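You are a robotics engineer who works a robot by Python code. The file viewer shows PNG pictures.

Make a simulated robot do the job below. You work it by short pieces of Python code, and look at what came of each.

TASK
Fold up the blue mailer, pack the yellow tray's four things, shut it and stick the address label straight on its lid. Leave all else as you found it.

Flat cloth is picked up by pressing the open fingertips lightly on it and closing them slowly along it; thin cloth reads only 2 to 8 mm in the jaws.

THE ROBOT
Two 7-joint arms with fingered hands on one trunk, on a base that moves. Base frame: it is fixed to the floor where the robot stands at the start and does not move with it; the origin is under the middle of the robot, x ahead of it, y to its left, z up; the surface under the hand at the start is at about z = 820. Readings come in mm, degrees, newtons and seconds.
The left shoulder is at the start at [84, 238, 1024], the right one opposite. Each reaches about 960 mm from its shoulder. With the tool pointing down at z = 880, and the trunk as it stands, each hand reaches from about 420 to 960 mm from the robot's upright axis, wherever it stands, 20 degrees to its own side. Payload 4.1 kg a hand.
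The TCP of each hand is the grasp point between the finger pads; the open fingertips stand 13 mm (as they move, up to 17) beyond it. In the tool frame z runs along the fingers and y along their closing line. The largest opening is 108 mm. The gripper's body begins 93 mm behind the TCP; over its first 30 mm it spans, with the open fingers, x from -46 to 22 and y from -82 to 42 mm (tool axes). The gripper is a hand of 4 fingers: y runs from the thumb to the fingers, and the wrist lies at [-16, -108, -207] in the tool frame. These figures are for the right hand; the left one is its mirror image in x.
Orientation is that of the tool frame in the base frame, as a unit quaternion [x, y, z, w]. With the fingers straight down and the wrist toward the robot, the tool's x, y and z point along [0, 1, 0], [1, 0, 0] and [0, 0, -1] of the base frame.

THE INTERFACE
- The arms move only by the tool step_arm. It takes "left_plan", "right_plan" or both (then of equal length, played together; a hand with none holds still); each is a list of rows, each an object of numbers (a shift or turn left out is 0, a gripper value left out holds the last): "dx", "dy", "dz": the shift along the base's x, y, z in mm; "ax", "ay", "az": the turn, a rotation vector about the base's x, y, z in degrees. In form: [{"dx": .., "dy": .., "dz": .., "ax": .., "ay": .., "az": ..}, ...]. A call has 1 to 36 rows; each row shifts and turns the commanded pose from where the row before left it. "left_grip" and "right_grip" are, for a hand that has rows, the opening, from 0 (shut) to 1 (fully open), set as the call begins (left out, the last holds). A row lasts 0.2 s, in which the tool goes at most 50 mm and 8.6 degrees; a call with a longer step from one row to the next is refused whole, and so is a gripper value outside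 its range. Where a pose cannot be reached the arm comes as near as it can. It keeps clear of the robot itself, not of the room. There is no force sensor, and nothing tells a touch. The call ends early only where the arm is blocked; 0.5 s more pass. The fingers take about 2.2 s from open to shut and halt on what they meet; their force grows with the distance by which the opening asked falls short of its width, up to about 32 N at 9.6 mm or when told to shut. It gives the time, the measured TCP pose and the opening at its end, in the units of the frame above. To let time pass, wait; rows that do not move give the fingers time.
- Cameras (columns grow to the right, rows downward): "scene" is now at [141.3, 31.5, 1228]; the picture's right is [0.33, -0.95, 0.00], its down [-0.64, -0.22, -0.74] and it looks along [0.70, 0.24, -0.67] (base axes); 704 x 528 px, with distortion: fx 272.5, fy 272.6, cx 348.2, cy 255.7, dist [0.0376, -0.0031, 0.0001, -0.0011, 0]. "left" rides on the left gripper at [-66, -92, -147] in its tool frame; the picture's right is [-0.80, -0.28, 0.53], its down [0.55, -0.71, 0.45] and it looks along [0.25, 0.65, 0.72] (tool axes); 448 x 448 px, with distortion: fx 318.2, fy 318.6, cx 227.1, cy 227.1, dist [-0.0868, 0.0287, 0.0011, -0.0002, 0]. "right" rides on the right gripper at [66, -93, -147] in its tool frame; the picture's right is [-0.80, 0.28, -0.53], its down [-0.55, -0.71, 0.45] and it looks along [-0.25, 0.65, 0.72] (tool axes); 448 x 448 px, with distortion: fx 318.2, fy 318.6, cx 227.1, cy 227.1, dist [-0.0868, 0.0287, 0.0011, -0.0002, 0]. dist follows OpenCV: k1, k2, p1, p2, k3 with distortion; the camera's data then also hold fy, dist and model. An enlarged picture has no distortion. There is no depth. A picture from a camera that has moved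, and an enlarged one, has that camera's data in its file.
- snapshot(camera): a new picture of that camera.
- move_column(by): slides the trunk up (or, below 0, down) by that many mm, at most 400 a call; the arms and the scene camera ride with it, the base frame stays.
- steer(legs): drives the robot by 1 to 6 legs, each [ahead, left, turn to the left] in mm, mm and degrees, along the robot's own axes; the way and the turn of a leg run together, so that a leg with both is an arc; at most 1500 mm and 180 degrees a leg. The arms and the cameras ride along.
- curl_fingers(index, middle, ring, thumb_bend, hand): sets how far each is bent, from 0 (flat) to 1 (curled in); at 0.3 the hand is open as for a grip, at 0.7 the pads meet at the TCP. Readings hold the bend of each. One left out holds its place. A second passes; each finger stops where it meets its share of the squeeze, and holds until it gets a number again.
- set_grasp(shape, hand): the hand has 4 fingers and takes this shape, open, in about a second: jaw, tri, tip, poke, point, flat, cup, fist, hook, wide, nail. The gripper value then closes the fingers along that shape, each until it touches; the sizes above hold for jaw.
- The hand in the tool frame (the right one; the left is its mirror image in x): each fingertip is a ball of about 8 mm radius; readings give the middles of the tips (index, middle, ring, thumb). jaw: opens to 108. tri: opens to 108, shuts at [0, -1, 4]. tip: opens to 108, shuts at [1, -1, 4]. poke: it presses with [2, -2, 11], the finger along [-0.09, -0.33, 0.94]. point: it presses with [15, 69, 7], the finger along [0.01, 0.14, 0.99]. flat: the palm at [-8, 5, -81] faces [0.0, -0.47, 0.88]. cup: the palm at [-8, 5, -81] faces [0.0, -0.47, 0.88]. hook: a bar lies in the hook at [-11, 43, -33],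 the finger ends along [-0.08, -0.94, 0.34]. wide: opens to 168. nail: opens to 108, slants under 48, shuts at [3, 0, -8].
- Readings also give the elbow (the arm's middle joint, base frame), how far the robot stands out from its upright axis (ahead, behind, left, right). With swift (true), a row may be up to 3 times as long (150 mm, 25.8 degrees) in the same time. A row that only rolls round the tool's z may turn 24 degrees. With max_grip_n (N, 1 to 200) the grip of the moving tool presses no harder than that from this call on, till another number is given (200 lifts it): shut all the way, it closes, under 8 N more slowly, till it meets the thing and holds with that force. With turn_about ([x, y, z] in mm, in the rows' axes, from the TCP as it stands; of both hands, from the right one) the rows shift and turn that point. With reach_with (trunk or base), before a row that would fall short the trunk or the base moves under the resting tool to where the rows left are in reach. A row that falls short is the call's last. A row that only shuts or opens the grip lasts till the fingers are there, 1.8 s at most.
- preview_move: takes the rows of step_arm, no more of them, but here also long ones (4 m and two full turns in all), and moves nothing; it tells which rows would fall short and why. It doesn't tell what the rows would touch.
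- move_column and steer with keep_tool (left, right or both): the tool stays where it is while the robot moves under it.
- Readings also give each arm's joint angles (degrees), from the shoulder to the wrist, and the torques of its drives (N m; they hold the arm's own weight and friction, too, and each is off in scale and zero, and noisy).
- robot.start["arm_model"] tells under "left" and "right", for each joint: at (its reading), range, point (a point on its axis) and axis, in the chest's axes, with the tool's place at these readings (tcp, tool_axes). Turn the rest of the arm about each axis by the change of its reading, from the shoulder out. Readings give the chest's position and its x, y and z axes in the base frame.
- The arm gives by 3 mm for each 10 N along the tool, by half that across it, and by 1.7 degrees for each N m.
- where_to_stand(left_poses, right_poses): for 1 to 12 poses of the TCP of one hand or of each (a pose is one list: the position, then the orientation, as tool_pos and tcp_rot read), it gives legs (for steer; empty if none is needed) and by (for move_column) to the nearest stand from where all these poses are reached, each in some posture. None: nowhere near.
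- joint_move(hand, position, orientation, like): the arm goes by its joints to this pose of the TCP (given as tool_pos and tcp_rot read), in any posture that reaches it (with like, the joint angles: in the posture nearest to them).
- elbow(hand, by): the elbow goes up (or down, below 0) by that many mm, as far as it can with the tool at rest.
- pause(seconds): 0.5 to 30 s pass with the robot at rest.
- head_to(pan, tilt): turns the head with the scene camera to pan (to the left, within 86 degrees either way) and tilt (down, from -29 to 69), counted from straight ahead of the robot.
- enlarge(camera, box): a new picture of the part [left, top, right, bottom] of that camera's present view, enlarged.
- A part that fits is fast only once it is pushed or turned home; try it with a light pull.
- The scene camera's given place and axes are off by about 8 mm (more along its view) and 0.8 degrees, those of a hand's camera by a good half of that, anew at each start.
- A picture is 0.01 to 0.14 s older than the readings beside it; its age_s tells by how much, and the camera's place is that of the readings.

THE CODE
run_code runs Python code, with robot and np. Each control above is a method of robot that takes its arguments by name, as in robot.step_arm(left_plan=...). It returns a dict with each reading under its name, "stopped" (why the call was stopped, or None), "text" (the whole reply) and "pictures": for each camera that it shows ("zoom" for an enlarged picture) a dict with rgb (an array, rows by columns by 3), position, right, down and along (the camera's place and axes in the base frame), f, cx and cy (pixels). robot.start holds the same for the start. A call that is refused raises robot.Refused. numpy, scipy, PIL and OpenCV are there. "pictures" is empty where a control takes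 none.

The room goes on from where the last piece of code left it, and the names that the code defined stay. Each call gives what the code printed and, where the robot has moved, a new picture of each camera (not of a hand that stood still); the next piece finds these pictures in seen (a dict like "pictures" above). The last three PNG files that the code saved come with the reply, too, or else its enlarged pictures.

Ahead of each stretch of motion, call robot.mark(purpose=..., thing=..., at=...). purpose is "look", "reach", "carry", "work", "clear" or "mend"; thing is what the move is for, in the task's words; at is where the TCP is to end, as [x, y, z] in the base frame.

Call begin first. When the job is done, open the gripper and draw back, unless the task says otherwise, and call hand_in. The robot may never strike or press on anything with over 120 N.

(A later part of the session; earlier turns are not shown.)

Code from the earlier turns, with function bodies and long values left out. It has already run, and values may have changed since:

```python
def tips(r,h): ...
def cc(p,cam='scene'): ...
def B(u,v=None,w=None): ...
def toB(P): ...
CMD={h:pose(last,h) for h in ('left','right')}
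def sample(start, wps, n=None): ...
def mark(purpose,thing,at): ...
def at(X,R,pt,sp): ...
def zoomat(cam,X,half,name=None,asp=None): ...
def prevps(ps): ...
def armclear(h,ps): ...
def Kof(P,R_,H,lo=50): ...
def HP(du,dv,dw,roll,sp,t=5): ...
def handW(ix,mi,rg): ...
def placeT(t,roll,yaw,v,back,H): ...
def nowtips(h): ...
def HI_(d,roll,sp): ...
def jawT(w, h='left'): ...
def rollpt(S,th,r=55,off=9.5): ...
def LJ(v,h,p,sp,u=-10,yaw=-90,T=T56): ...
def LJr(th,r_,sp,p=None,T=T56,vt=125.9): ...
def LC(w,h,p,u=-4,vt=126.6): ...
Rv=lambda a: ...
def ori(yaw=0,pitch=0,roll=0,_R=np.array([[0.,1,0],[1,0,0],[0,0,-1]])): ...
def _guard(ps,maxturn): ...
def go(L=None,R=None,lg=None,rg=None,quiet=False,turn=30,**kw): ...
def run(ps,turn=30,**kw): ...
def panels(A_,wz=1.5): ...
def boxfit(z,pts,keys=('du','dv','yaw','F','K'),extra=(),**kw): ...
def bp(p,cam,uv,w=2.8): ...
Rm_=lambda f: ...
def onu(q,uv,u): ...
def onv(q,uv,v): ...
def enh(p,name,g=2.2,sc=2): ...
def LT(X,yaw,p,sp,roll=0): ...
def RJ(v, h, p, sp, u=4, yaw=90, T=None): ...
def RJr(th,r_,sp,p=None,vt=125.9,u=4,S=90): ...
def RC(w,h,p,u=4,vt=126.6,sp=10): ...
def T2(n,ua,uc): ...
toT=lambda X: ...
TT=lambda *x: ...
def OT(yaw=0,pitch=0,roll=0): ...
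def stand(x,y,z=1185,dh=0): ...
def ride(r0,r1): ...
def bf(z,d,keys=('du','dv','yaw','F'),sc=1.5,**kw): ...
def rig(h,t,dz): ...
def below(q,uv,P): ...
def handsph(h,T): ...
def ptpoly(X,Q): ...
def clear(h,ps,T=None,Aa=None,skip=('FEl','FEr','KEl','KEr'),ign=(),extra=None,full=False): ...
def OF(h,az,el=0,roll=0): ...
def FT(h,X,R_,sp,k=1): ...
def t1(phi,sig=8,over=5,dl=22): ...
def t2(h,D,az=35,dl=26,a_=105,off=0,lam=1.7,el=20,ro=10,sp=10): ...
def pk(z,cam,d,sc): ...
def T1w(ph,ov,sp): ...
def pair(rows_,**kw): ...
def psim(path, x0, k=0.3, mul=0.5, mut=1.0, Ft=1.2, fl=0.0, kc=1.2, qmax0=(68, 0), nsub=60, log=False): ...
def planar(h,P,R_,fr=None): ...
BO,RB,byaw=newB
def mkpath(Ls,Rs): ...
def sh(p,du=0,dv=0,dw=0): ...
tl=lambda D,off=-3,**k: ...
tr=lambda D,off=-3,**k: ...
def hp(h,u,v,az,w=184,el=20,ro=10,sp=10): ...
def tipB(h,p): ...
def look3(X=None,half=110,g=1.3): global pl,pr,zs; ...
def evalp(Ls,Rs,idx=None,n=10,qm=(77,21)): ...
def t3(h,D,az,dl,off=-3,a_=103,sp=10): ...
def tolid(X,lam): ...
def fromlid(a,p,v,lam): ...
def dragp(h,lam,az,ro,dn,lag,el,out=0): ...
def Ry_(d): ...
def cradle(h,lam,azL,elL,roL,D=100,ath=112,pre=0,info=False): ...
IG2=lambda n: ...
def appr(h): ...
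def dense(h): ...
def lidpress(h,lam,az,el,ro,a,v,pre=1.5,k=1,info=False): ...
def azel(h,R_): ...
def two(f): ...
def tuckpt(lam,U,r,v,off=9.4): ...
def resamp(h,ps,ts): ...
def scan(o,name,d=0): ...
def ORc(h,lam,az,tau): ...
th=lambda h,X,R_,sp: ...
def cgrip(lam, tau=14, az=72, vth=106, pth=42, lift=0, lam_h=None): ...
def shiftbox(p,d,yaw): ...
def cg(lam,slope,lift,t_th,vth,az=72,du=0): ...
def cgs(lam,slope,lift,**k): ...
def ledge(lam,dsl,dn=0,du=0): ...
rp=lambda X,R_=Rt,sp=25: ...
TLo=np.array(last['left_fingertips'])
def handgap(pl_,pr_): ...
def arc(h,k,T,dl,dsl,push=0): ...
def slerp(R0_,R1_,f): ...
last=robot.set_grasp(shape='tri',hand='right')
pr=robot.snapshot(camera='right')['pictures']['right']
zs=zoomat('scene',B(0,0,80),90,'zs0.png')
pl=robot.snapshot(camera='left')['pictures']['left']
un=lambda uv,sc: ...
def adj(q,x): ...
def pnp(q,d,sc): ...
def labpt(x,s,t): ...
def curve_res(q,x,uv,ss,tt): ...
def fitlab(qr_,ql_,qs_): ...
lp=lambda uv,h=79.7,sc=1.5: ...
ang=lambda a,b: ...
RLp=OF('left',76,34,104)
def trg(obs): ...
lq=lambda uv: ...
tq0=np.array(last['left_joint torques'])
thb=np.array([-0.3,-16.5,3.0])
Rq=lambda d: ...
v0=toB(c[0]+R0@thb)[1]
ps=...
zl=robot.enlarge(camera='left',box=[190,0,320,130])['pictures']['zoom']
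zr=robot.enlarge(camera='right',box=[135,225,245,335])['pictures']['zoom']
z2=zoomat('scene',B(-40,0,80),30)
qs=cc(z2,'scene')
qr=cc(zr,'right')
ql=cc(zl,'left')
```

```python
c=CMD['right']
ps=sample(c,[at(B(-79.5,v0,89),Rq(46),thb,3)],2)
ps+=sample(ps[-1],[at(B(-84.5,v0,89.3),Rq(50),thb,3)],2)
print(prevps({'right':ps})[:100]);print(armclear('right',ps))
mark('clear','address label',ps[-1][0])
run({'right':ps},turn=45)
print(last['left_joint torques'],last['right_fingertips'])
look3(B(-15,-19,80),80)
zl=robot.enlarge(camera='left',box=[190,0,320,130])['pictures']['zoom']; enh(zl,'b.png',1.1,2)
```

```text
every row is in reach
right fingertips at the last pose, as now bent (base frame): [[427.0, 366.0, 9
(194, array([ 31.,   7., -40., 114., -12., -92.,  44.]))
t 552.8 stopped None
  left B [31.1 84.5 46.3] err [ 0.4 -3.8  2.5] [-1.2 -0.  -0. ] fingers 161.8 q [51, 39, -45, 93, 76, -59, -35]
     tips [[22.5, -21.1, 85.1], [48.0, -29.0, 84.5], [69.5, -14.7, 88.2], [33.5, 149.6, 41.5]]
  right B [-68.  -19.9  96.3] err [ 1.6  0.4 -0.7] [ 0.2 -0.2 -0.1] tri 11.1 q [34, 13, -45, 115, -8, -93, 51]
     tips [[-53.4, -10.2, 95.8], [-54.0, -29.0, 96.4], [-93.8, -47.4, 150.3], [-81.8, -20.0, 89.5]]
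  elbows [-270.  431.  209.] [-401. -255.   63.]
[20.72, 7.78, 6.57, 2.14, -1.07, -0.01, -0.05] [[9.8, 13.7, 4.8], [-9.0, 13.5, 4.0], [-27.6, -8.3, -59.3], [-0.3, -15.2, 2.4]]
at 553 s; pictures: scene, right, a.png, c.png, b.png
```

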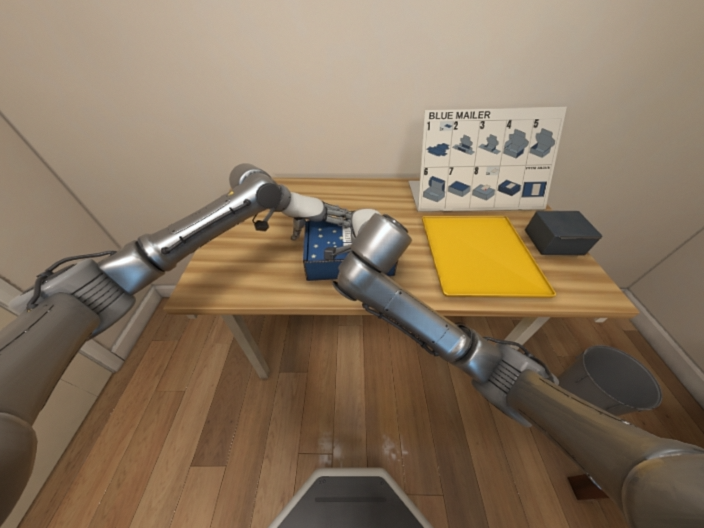

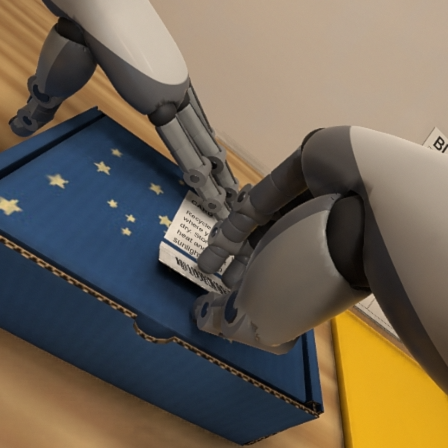

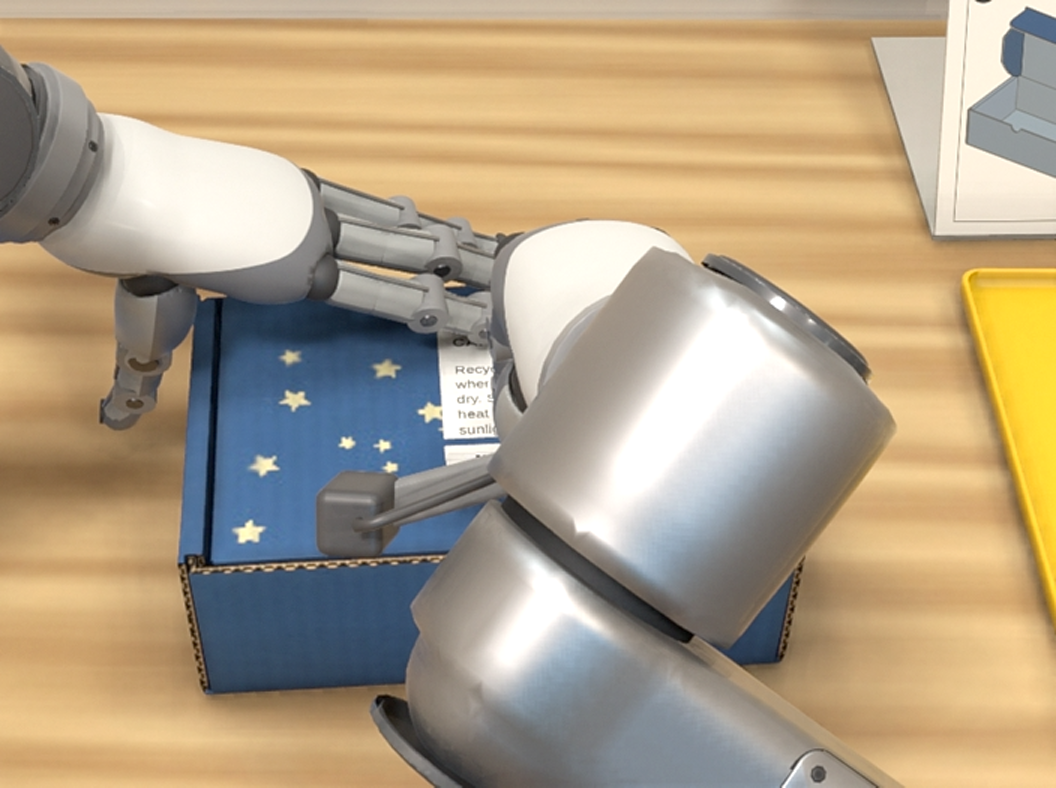

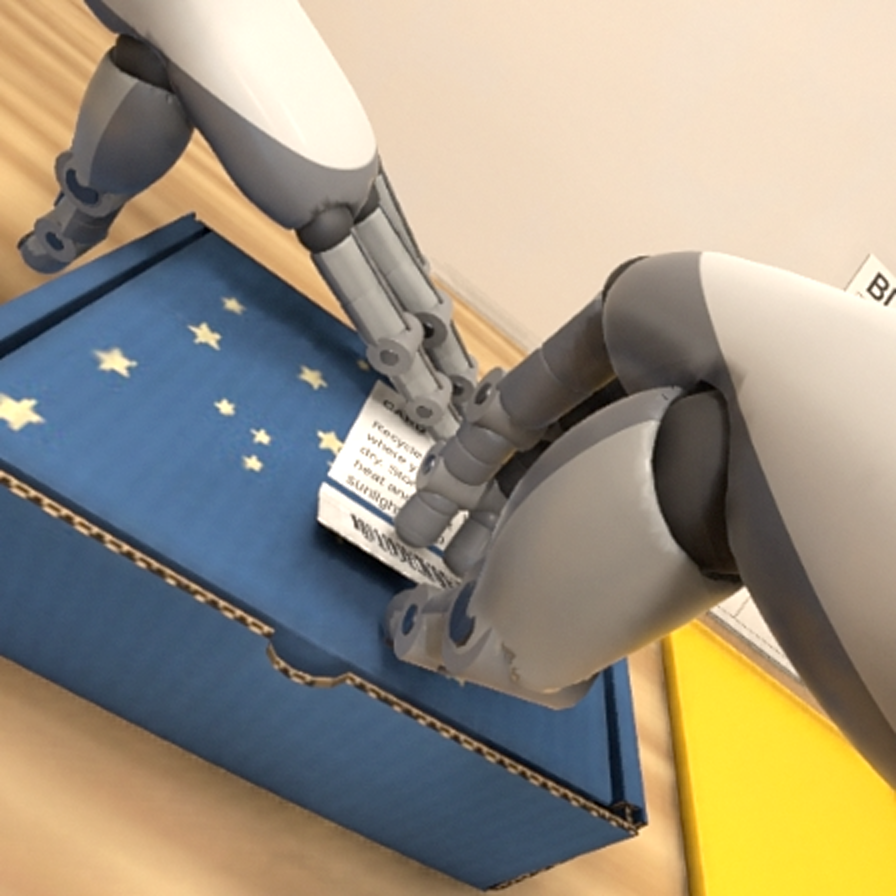

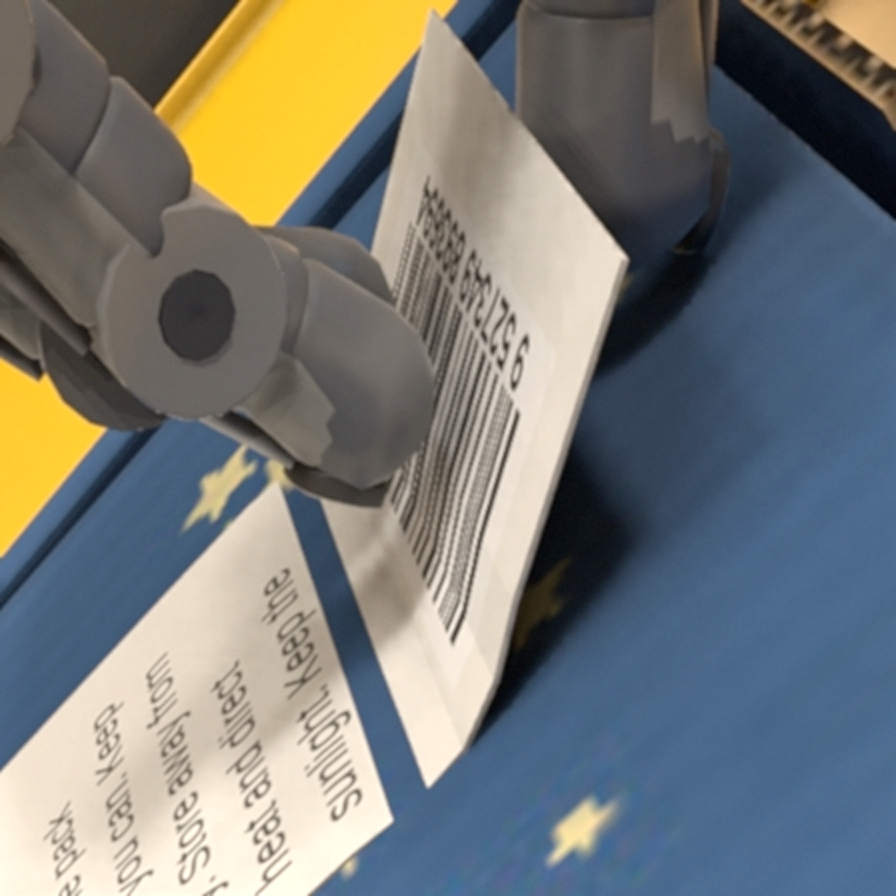

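```python
c=CMD['right']
ps=sample(c,[at(B(-100,v0,90),Rq(52),thb,4)],4)
mark('clear','address label',ps[-1][0])
run({'right':ps},turn=45)
look3(B(-15,-19,80),80)
zl=robot.enlarge(camera='left',box=[160,0,360,200])['pictures']['zoom']; enh(zl,'b.png',1.1,2)
```

```text
t 554.2 stopped None
  left B [31.1 84.4 46.3] err [ 0.5 -4.   2.5] [-1.1 -0.1 -0.1] fingers 163.7 q [51, 39, -45, 93, 76, -59, -35]
     tips [[22.5, -20.5, 84.5], [47.8, -29.2, 84.3], [69.3, -14.9, 88.0], [33.5, 150.9, 41.0]]
  right B [-81.2 -20.3  97. ] err [ 3.7  0.  -0.2] [ 0.1 -0.1 -0.2] tri 11.1 q [34, 12, -45, 117, -8, -96, 51]
     tips [[-66.6, -10.7, 96.0], [-67.2, -29.5, 96.6], [-105.0, -47.7, 152.0], [-95.2, -20.4, 90.7]]
  elbows [-270.  431.  209.] [-403. -250.   61.]
at 554 s; pictures: scene, right, a.png, c.png, b.png
```

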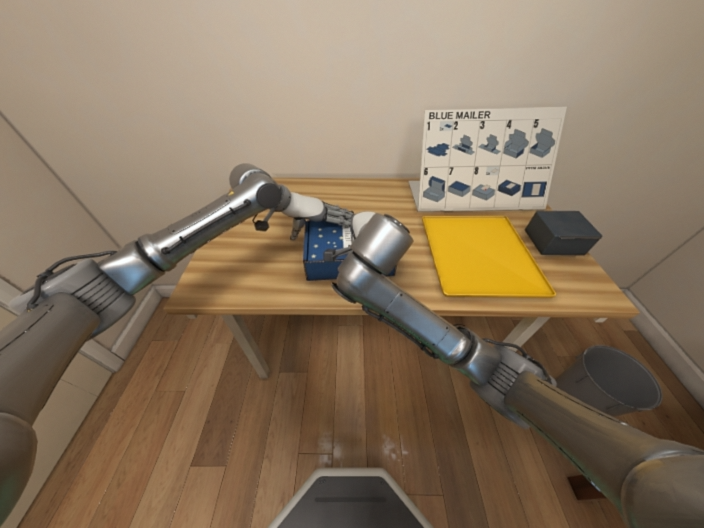

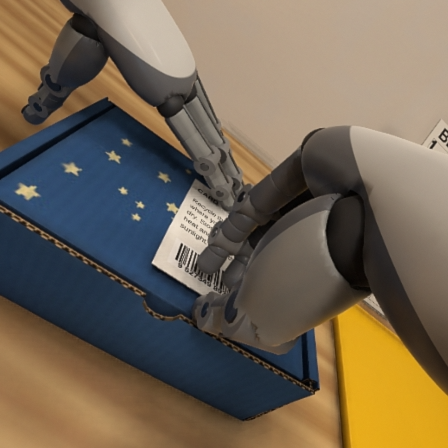

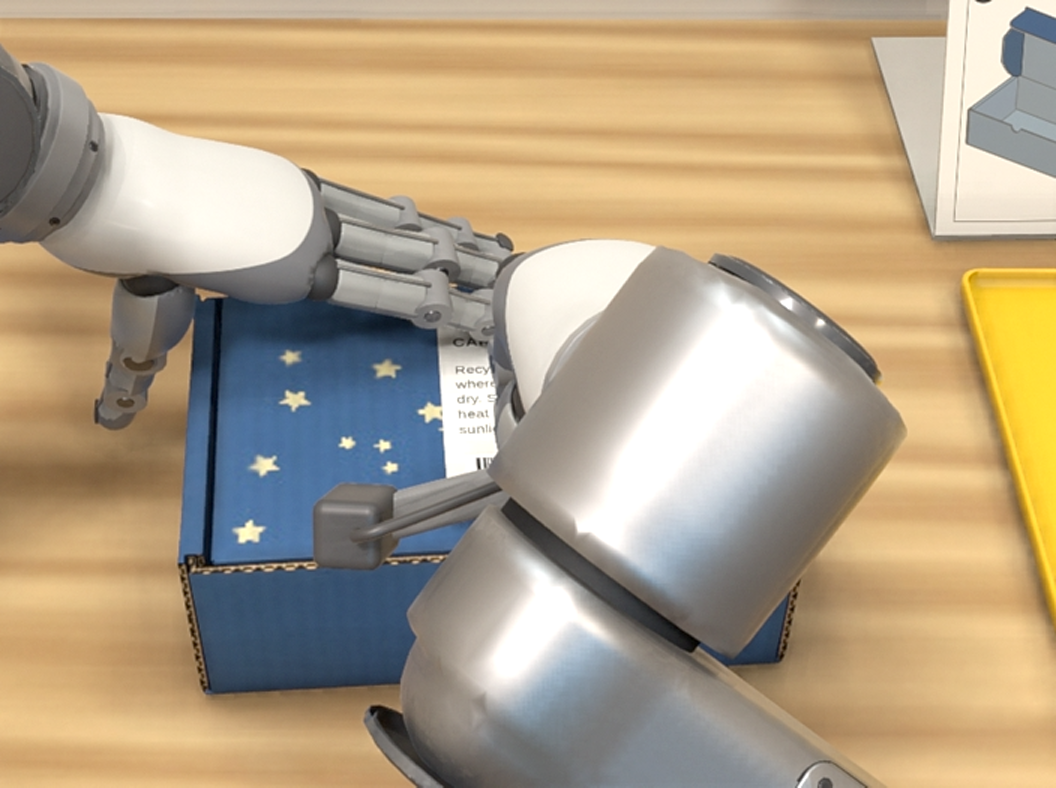

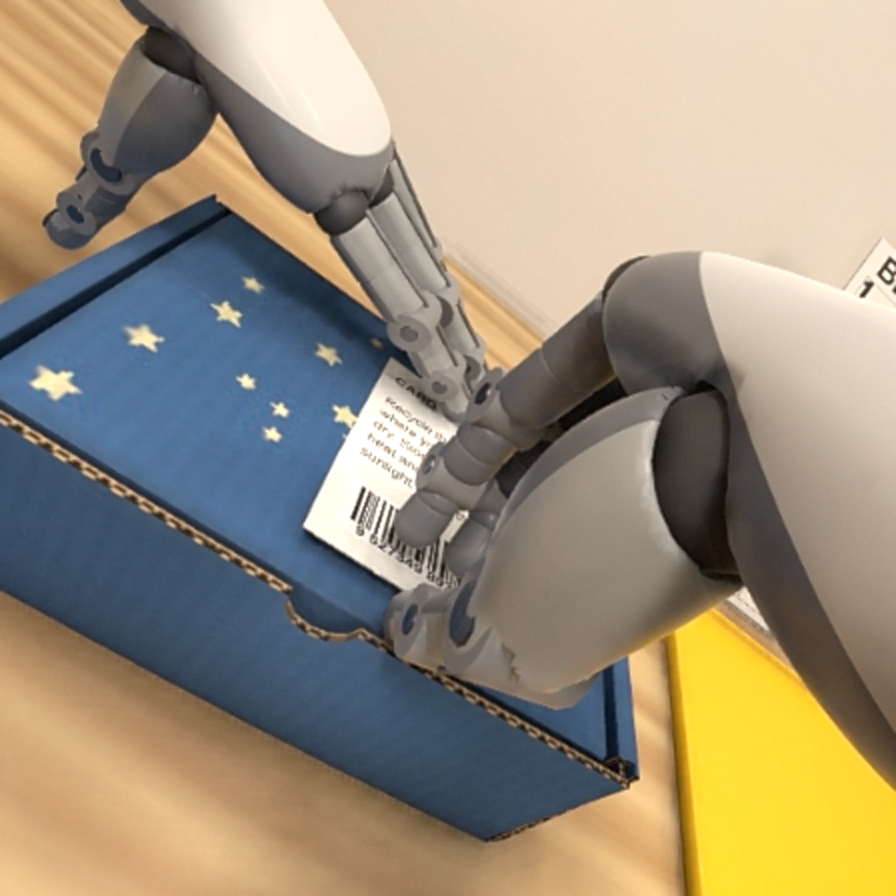

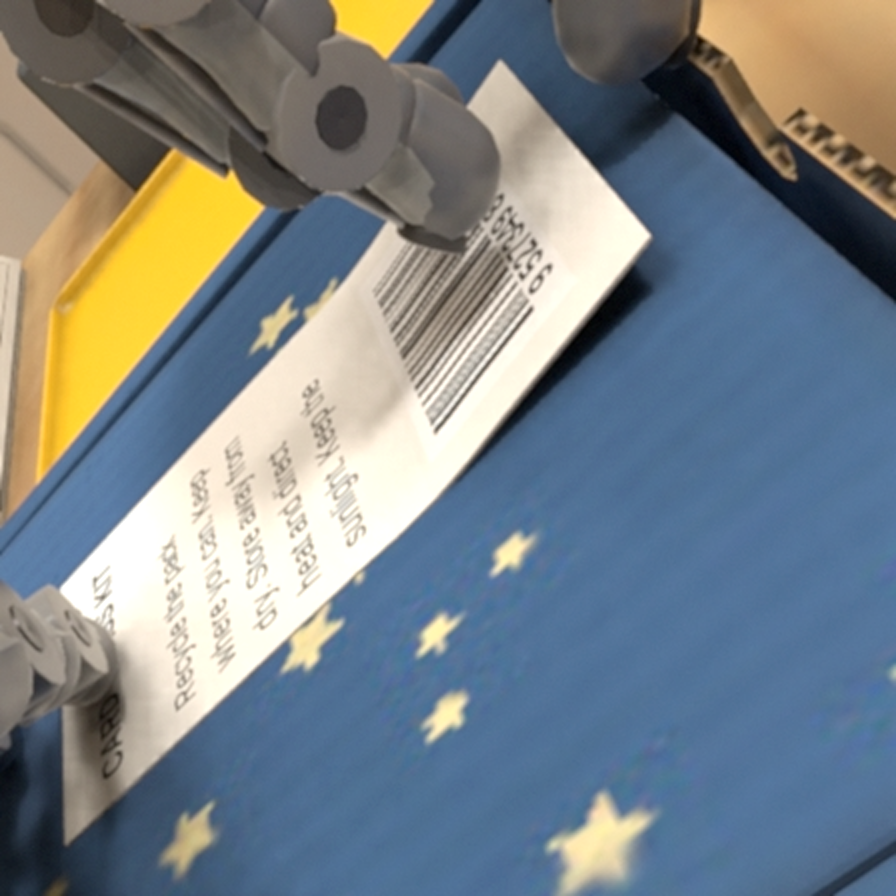

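```python
def dab(s,u,v,h=79.0,up=96):
    I=toB(s[0]+s[1]@TLo[0])
    p=sample(s,[at(B(I[0],I[1],91),RLp,TLo[0],14)],1)
    p+=sample(p[-1],[at(B(I[0]+.2*(u-I[0]),I[1]+.2*(v-I[1]),up),RLp,TLo[0],16),at(B(I[0]+.8*(u-I[0]),I[1]+.8*(v-I[1]),up),RLp,TLo[0],18),at(B(u,v,91),RLp,TLo[0],12)])
    p+=sample(p[-1],[at(B(u,v,h),RLp,TLo[0],6)],2)
    return p+[p[-1]]
c=CMD['right'];cl=CMD['left']
d1=dab(cl,-13,-34);d2=dab(d1[-1],-13,4)
Rrest=RB@ori(8,48)
r1=sample(c,[sh(c,-4,0,22)+(12,),(B(-135,-50,150),Rq(38),20)],len(d1))
r2=sample(r1[-1],[(B(-200,-110,175),Rrest,20)],len(d2))
print(len(d1),len(d2),prevps({'left':d1+d2,'right':r1+r2})[:60],armclear('right',r1+r2),armclear('left',d1+d2))
mark('work','address label',d1[-1][0])
run({'left':d1,'right':r1})
print(np.array(last['left_joint torques'])-tq0)
look3(B(-15,-19,80),70)
```

```text
7 7 every row is in reach
left fingertips at the last pose, as n (192, array([  9.,  33., -48., 143., -35., -66.,  54.])) (225, array([ 50.,  46., -50., 101.,  77., -54., -30.]))
t 556.1 stopped None
  left B [-3.7 68.5 48.6] err [ 0.6 -1.8  2.8] [-0.6 -0.1  0.4] fingers 163.9 q [49, 40, -46, 100, 71, -59, -27]
     tips [[-11.0, -35.9, 83.8], [14.1, -45.2, 85.4], [35.4, -30.7, 89.6], [-2.2, 139.3, 45.8]]
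  right B [-134.9  -50.6  148.6] err [ 0.1 -0.6 -1.4] [-0.1  0.1 -0. ] tri 11.1 q [28, 18, -49, 132, -21, -96, 51]
     tips [[-120.5, -41.0, 151.0], [-121.3, -59.7, 151.6], [-171.1, -78.0, 196.5], [-147.1, -50.8, 139.2]]
  elbows [-279.  439.  197.] [-432. -288.   46.]
[-4.36 -2.03 -2.52 -0.07  0.2  -0.32 -0.1 ]
at 556 s; pictures: scene, right, left, a.png, b.png, c.png
```

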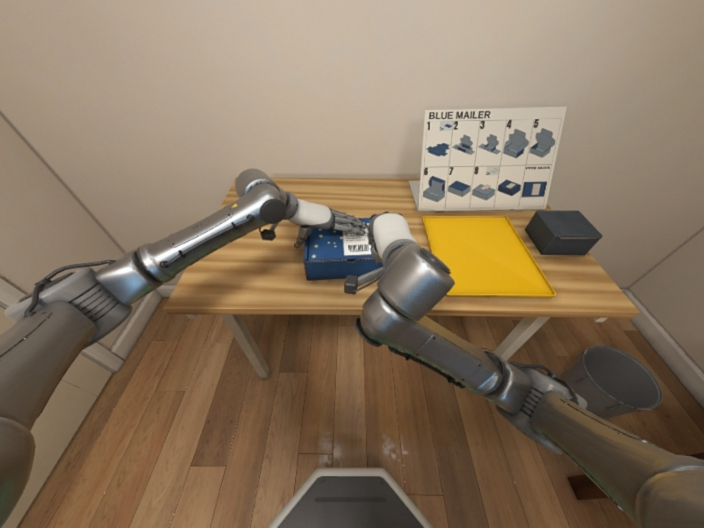

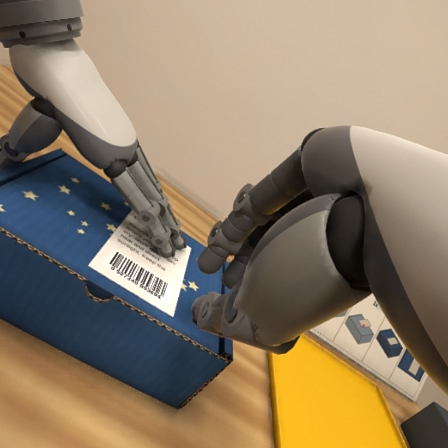

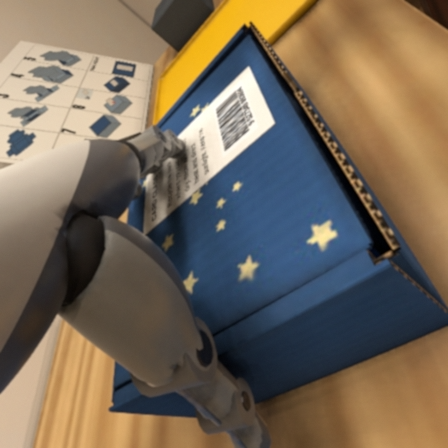

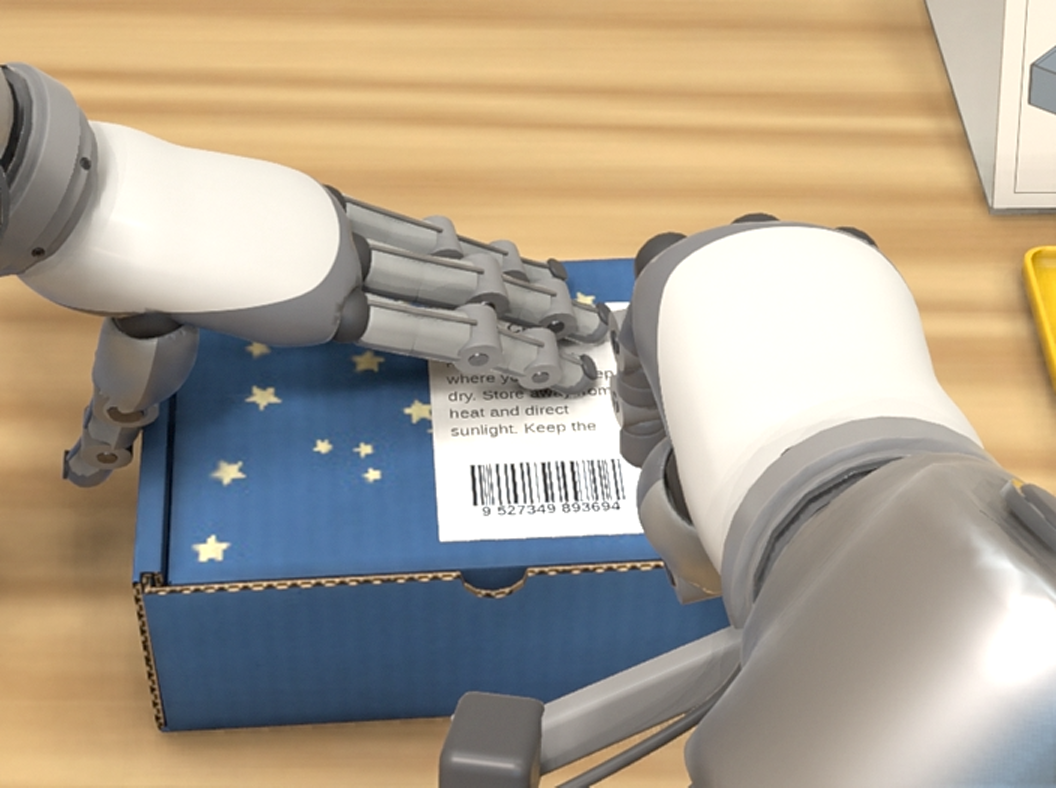

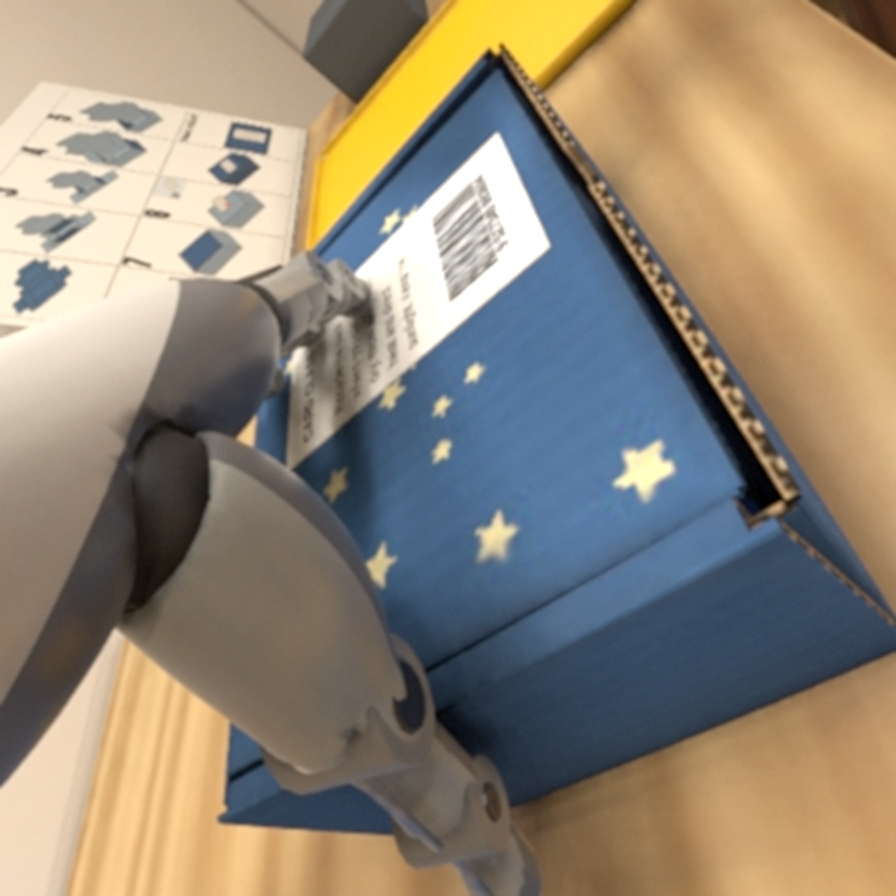

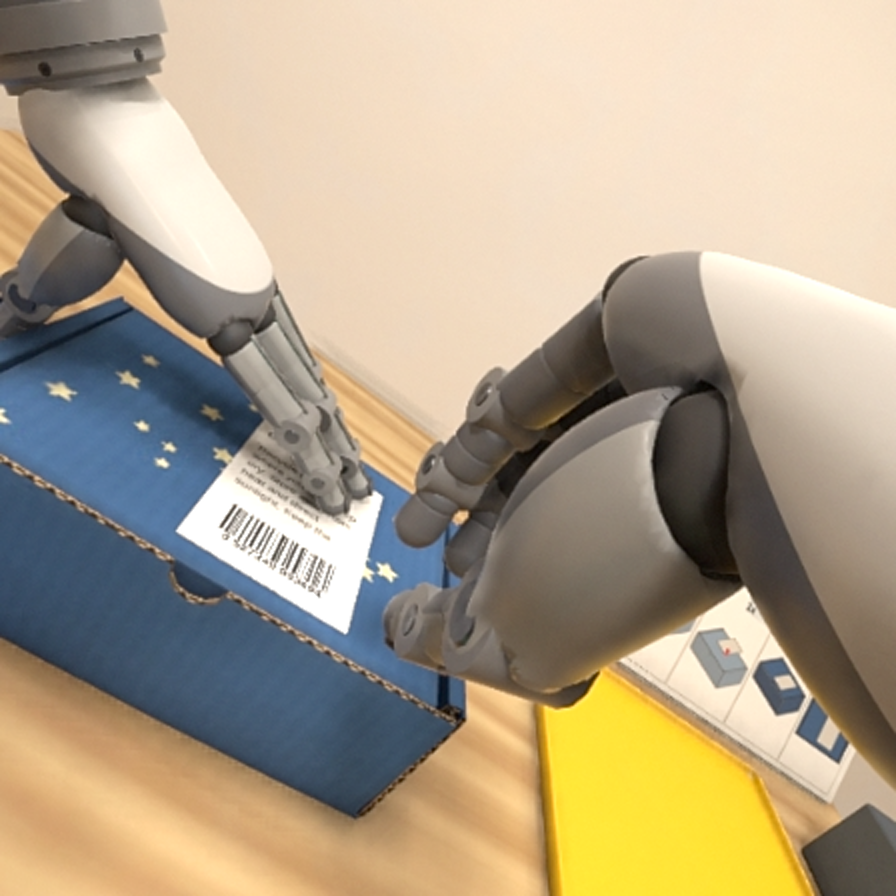

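```python
c=CMD['right'];cl=CMD['left']
d2=dab(cl,-13,4);d3=dab(d2[-1],-62,2,77.5)
Rrest=RB@ori(5,34)
r2=sample(c,[(B(-150,-135,195),Rrest,20)],len(d2));r2=r2+[r2[-1]]*len(d3)
print(len(d2),len(d3),prevps({'left':d2+d3,'right':r2})[:30],armclear('right',r2),armclear('left',d2+d3))
mark('work','address label',d3[-1][0])
run({'left':d2+d3,'right':r2},rg=0.7)
print(np.array(last['left_joint torques'])-tq0)
look3(B(-15,-19,80),70)
```

```text
7 8 every row is in reach
left fin (238, array([ 16.,   3., -22., 143., -12., -88.,  14.])) (227, array([ 47.,  49., -51., 111.,  71., -54., -22.]))
t 559.3 stopped None
  left B [-53.4 104.8  46.1] err [-0.1 -1.5  1.8] [-0.7  0.1  0.3] fingers 163.3 q [42, 46, -44, 112, 69, -59, -24]
     tips [[-60.4, 0.5, 81.9], [-34.2, -8.7, 83.7], [-14.5, 5.6, 87.2], [-51.8, 174.3, 42.6]]
  right B [-147.2 -136.4  195. ] err [ 2.8 -1.4  0. ] [-0.  -0.1 -0.2] tri 74.2 q [23, 31, -38, 144, -9, -86, 47]
     tips [[-108.2, -123.9, 216.5], [-107.6, -141.7, 216.7], [-184.9, -167.2, 239.5], [-182.3, -145.0, 166.5]]
  elbows [-317.  485.  192.] [-474. -382.   69.]
[-6.98 -0.53 -2.07 -0.32  0.05 -0.66 -0.16]
at 559 s; pictures: scene, right, left, a.png, b.png, c.png
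```

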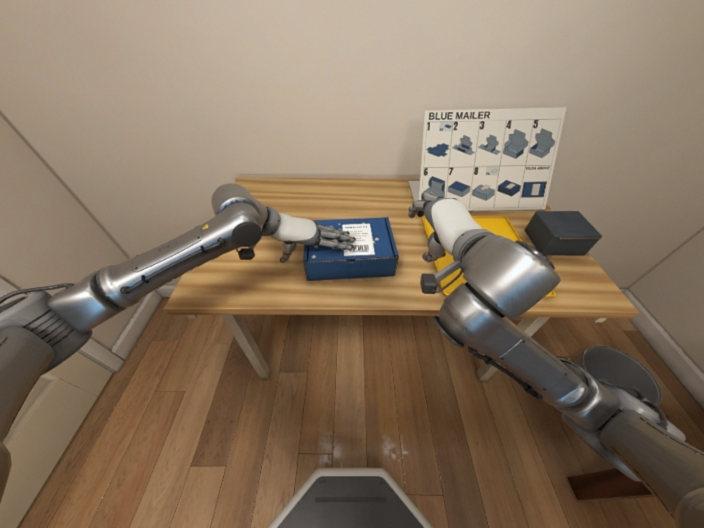

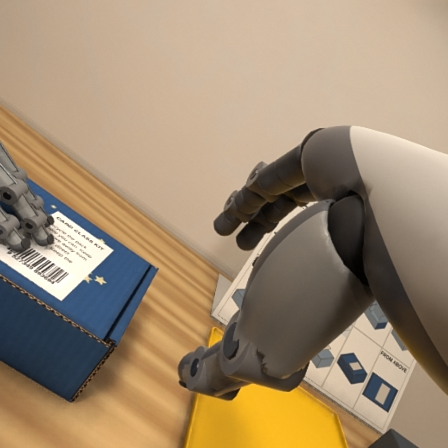

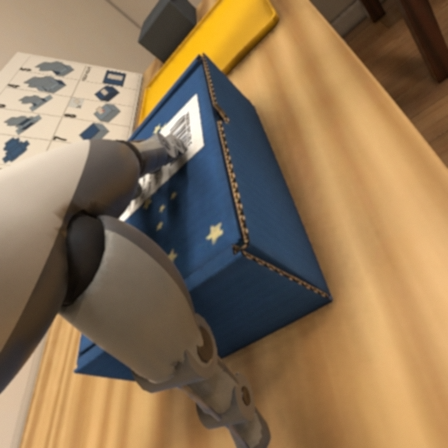

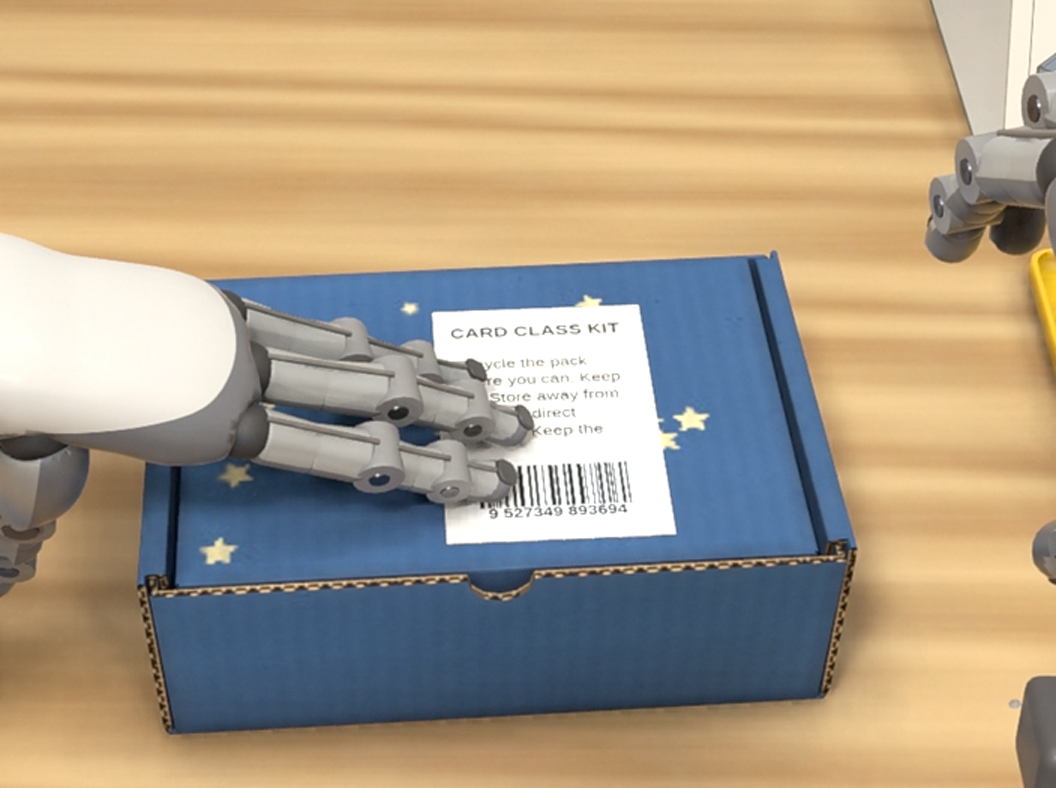

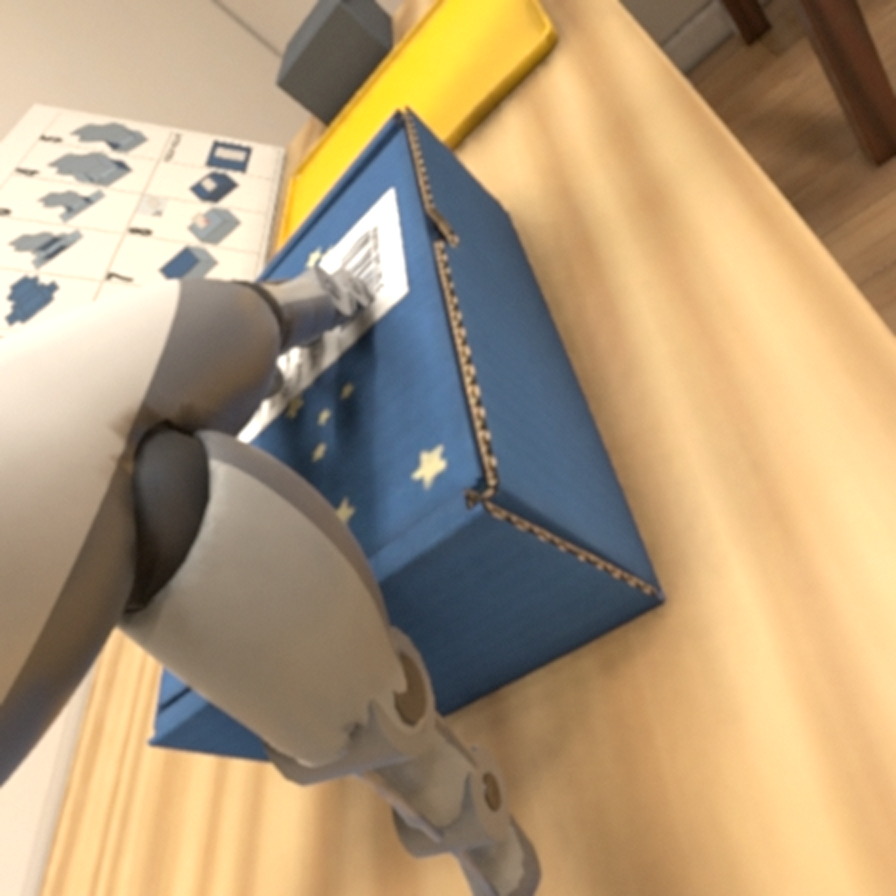

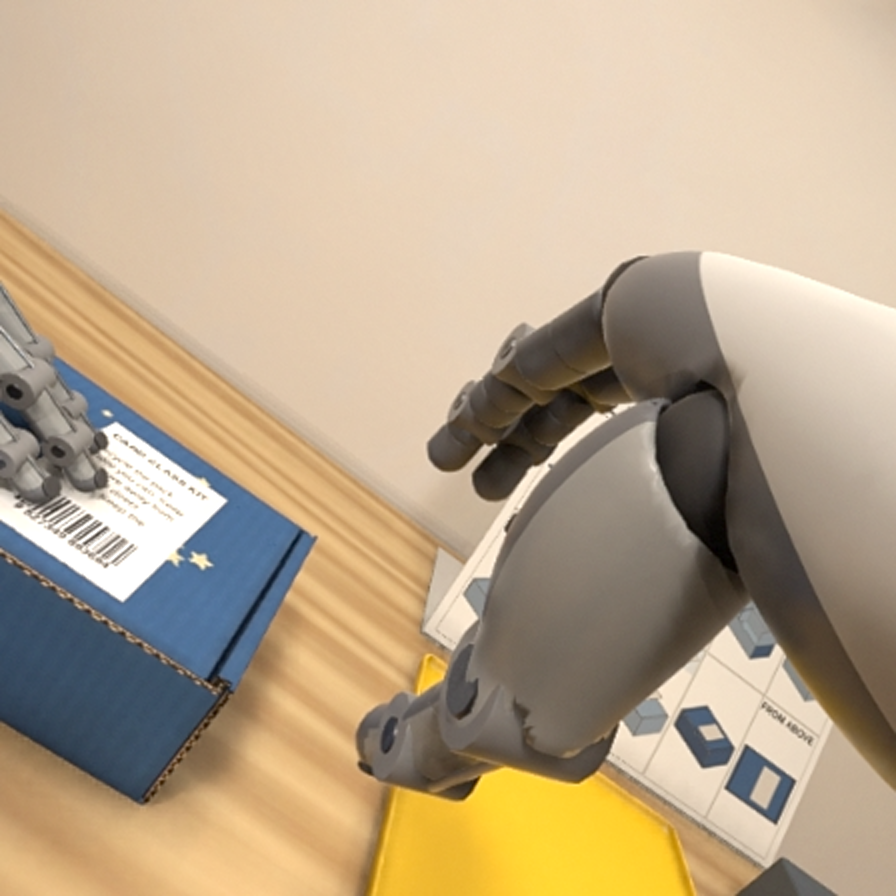

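```python
cl=CMD['left']
d4=dab(cl,-62,-35,76.5)
mark('work','address label',d4[-1][0])
run({'left':d4})
print(np.array(last['left_joint torques'])-tq0)
cl=CMD['left']
up=sample(cl,[sh(cl,0,3,25)+(12,),sh(cl,-5,40,85)+(28,),sh(cl,-10,130,125)+(35,)])
print(prevps({'left':up})[:30],armclear('left',up))
mark('clear','blue mailer',up[-1][0])
run({'left':up})
look3(B(-15,0,60),70)
```

```text
t 561.2 stopped None
  left B [-51.3  69.1  46. ] err [ 2.  -0.2  2.7] [-1.  -0.   0.3] fingers 164.5 q [44, 42, -46, 110, 65, -59, -20]
     tips [[-59.2, -35.0, 83.2], [-32.7, -43.2, 84.1], [-12.4, -30.0, 87.5], [-49.2, 139.7, 42.3]]
  right B [-147.2 -136.4  194.8] err [ 2.8 -1.4 -0.2] [-0.1  0.  -0.2] tri 74.2 q [23, 31, -38, 144, -9, -86, 47]
     tips [[-108.2, -123.8, 216.2], [-107.5, -141.6, 216.4], [-184.8, -167.2, 239.4], [-182.3, -145.0, 166.4]]
  elbows [-303.  458.  182.] [-474. -382.   69.]
[-6.91 -2.28 -3.27  0.04  0.34 -0.61 -0.13]
every row is in reach
left fin (224, array([ 49.,  65., -39., 118.,  91., -61., -27.]))
t 563.3 stopped None
  left B [-63.7 197.4 169. ] err [-0.4 -1.9  0.7] [-0.2  0.   0.4] fingers 162.4 q [45, 61, -32, 119, 88, -66, -26]
     tips [[-70.9, 93.7, 203.1], [-45.2, 85.2, 203.7], [-24.5, 97.8, 209.1], [-61.8, 266.8, 165.4]]
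  right B [-147.1 -136.2  194.9] err [ 2.9 -1.2 -0.1] [-0.1  0.  -0.2] tri 74.2 q [23, 31, -38, 144, -9, -86, 47]
     tips [[-108.1, -123.7, 216.3], [-107.4, -141.5, 216.5], [-184.6, -167.0, 239.5], [-182.2, -144.9, 166.5]]
  elbows [-336.  556.  272.] [-474. -382.   69.]
at 563 s; pictures: scene, left, a.png, b.png, c.png
```

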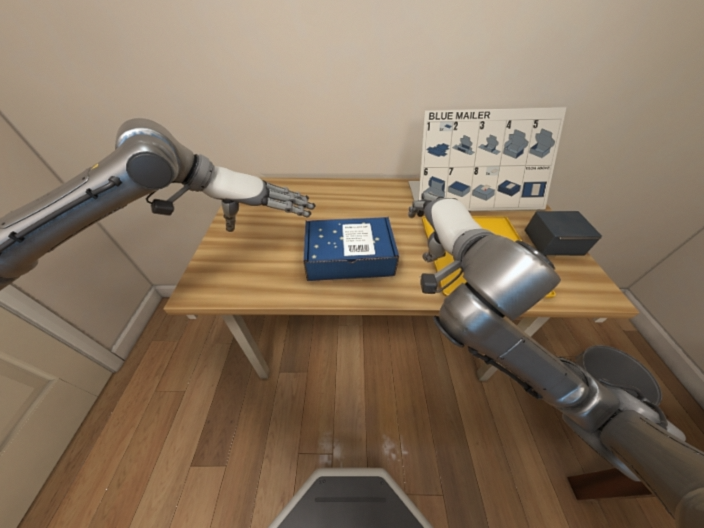

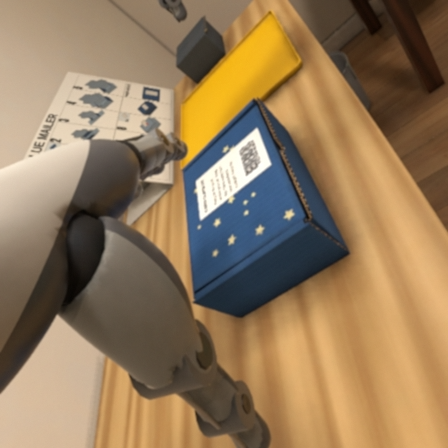

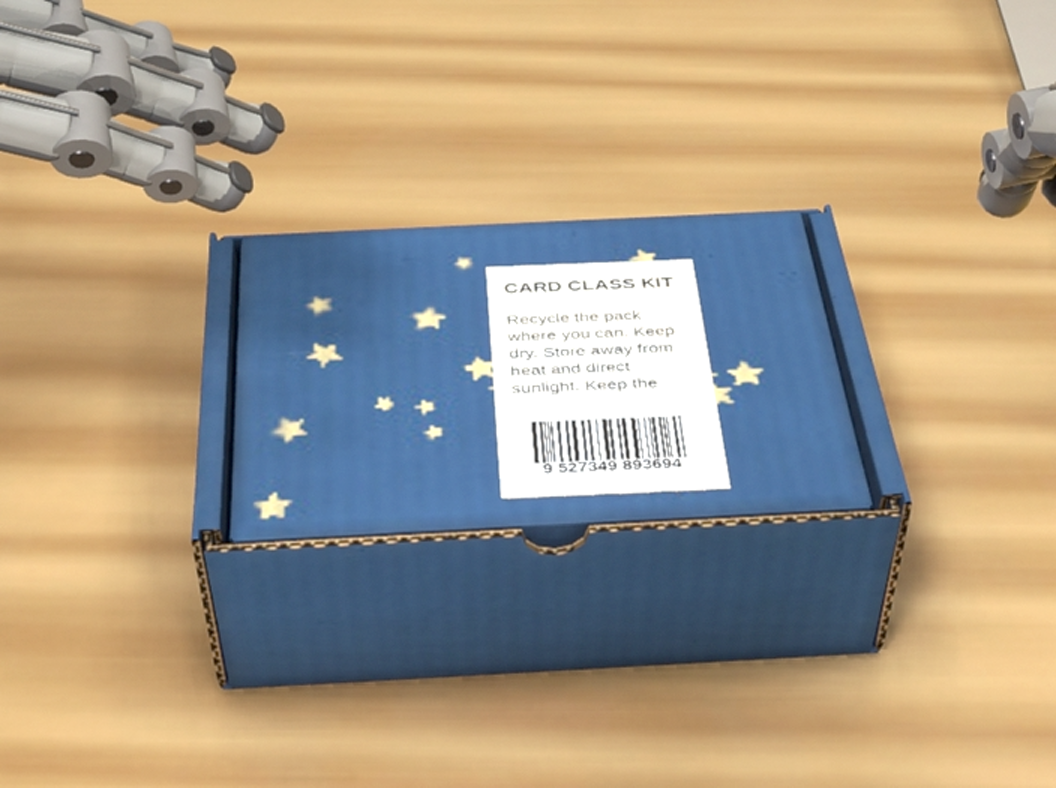

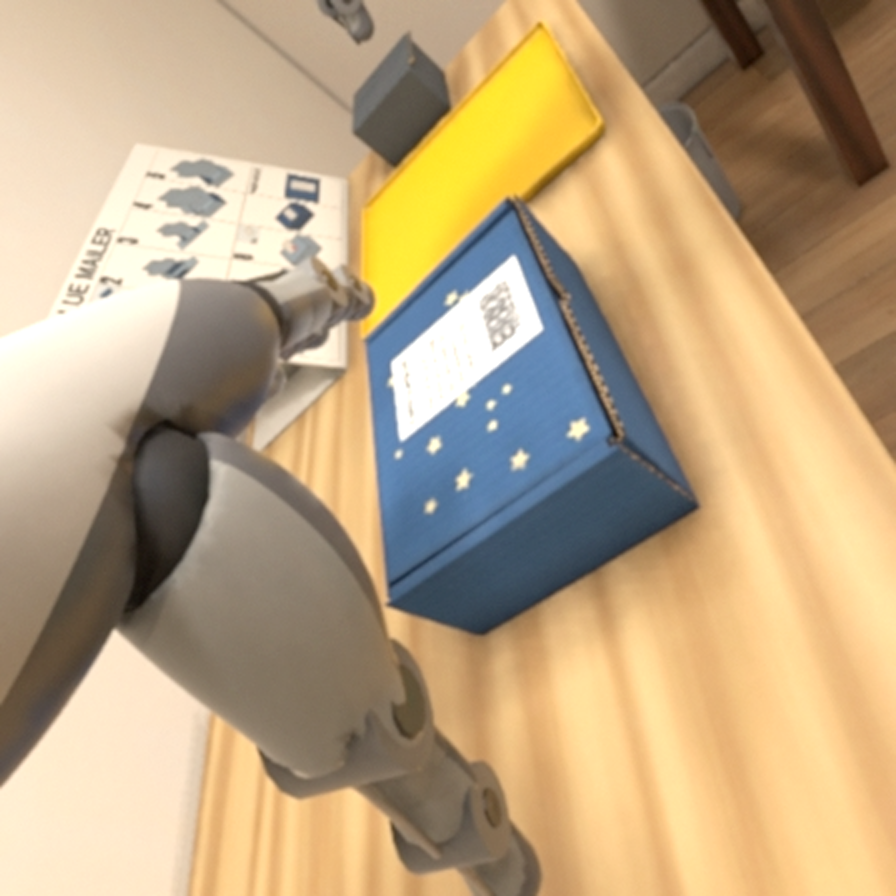

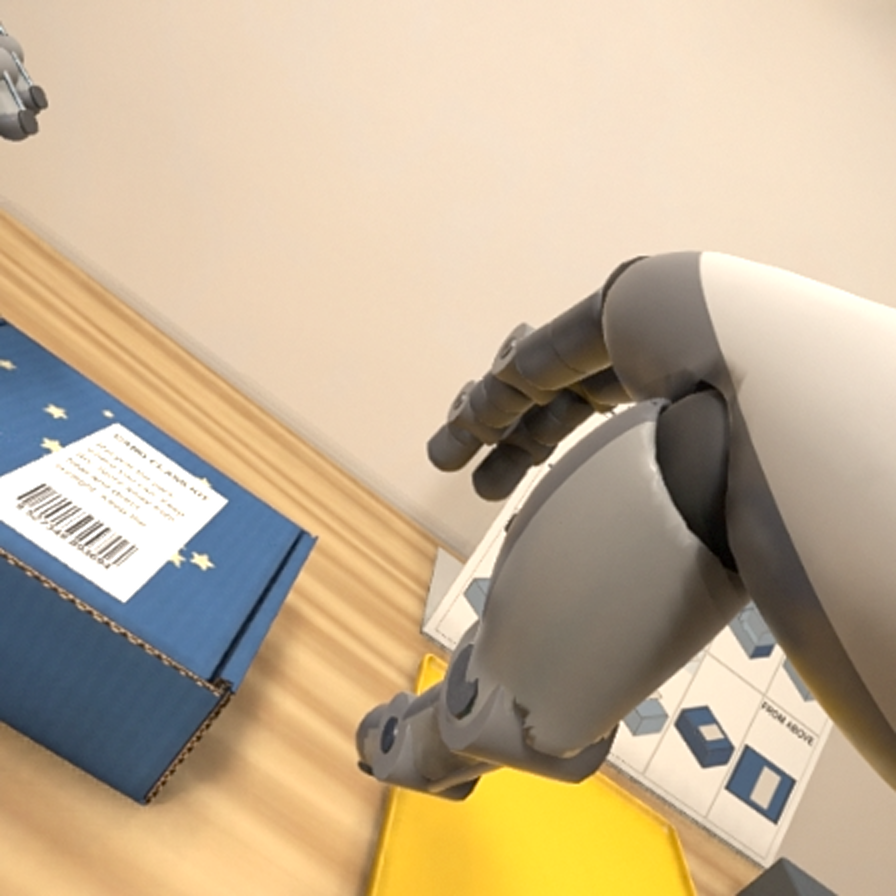

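```python
z2=zoomat('scene',B(-15,0,60),56);enh(z2,'a.png',1.0,1.5)
zl=robot.enlarge(camera='left',box=[160,90,360,325])['pictures']['zoom']; enh(zl,'b.png',1.0,2)
zr=robot.enlarge(camera='right',box=[0,190,180,410])['pictures']['zoom']; enh(zr,'c.png',1.0,2)
qs=cc(zs,'scene');qL=cc(pl,'left');qR=cc(pr,'right')
FL=trg([(qs,(486,267),1.5),(qL,(402,442),2),(qR,(117,423),2)]);FR=trg([(qs,(693,259),1.5),(qL,(392,361),2),(qR,(228,501),2)])
NL=trg([(qs,(501,498),1.5),(qL,(543,329),2)]);NR=trg([(qs,(731,488),1.5),(qL,(515,255),2),(qR,(124,602),2)])
print(FL,FR,NL,NR,sep='\n')
l_=[lp(uv) for uv in [(486,267),(693,259),(501,498),(731,488),(242,237),(802,213)]]
print(np.round(l_,1))
f=lambda a,b:np.degrees(np.arctan2(b[0]-a[0],a[1]-b[1]))
print('far edge',f(l_[0],l_[1]),'near edge',f(l_[2],l_[3]),'lid back',f(l_[4],l_[5]))
```

```text
(array([32.3, 13.5, 81.5]), [0.3, 0.7, 0.8])
(array([ 29.6, -62.5,  82.6]), [0.3, 1.4, 1.3])
(array([-81.5,  16.2,  79. ]), [0.7, 0.7])
(array([-83.2, -60. ,  78.2]), [0.3, 1.1, 1.0])
[[  34.8   13.6   79.7]
 [  33.   -62.9   79.7]
 [ -83.    16.5   79.7]
 [ -84.7  -59.4   79.7]
 [  59.7  103.3   79.7]
 [  56.5 -107.7   79.7]]
far edge -1.3027810521663346 near edge -1.272546362526886 lid back -0.8508012294021634
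at 563 s; pictures: a.png, b.png, c.png
```

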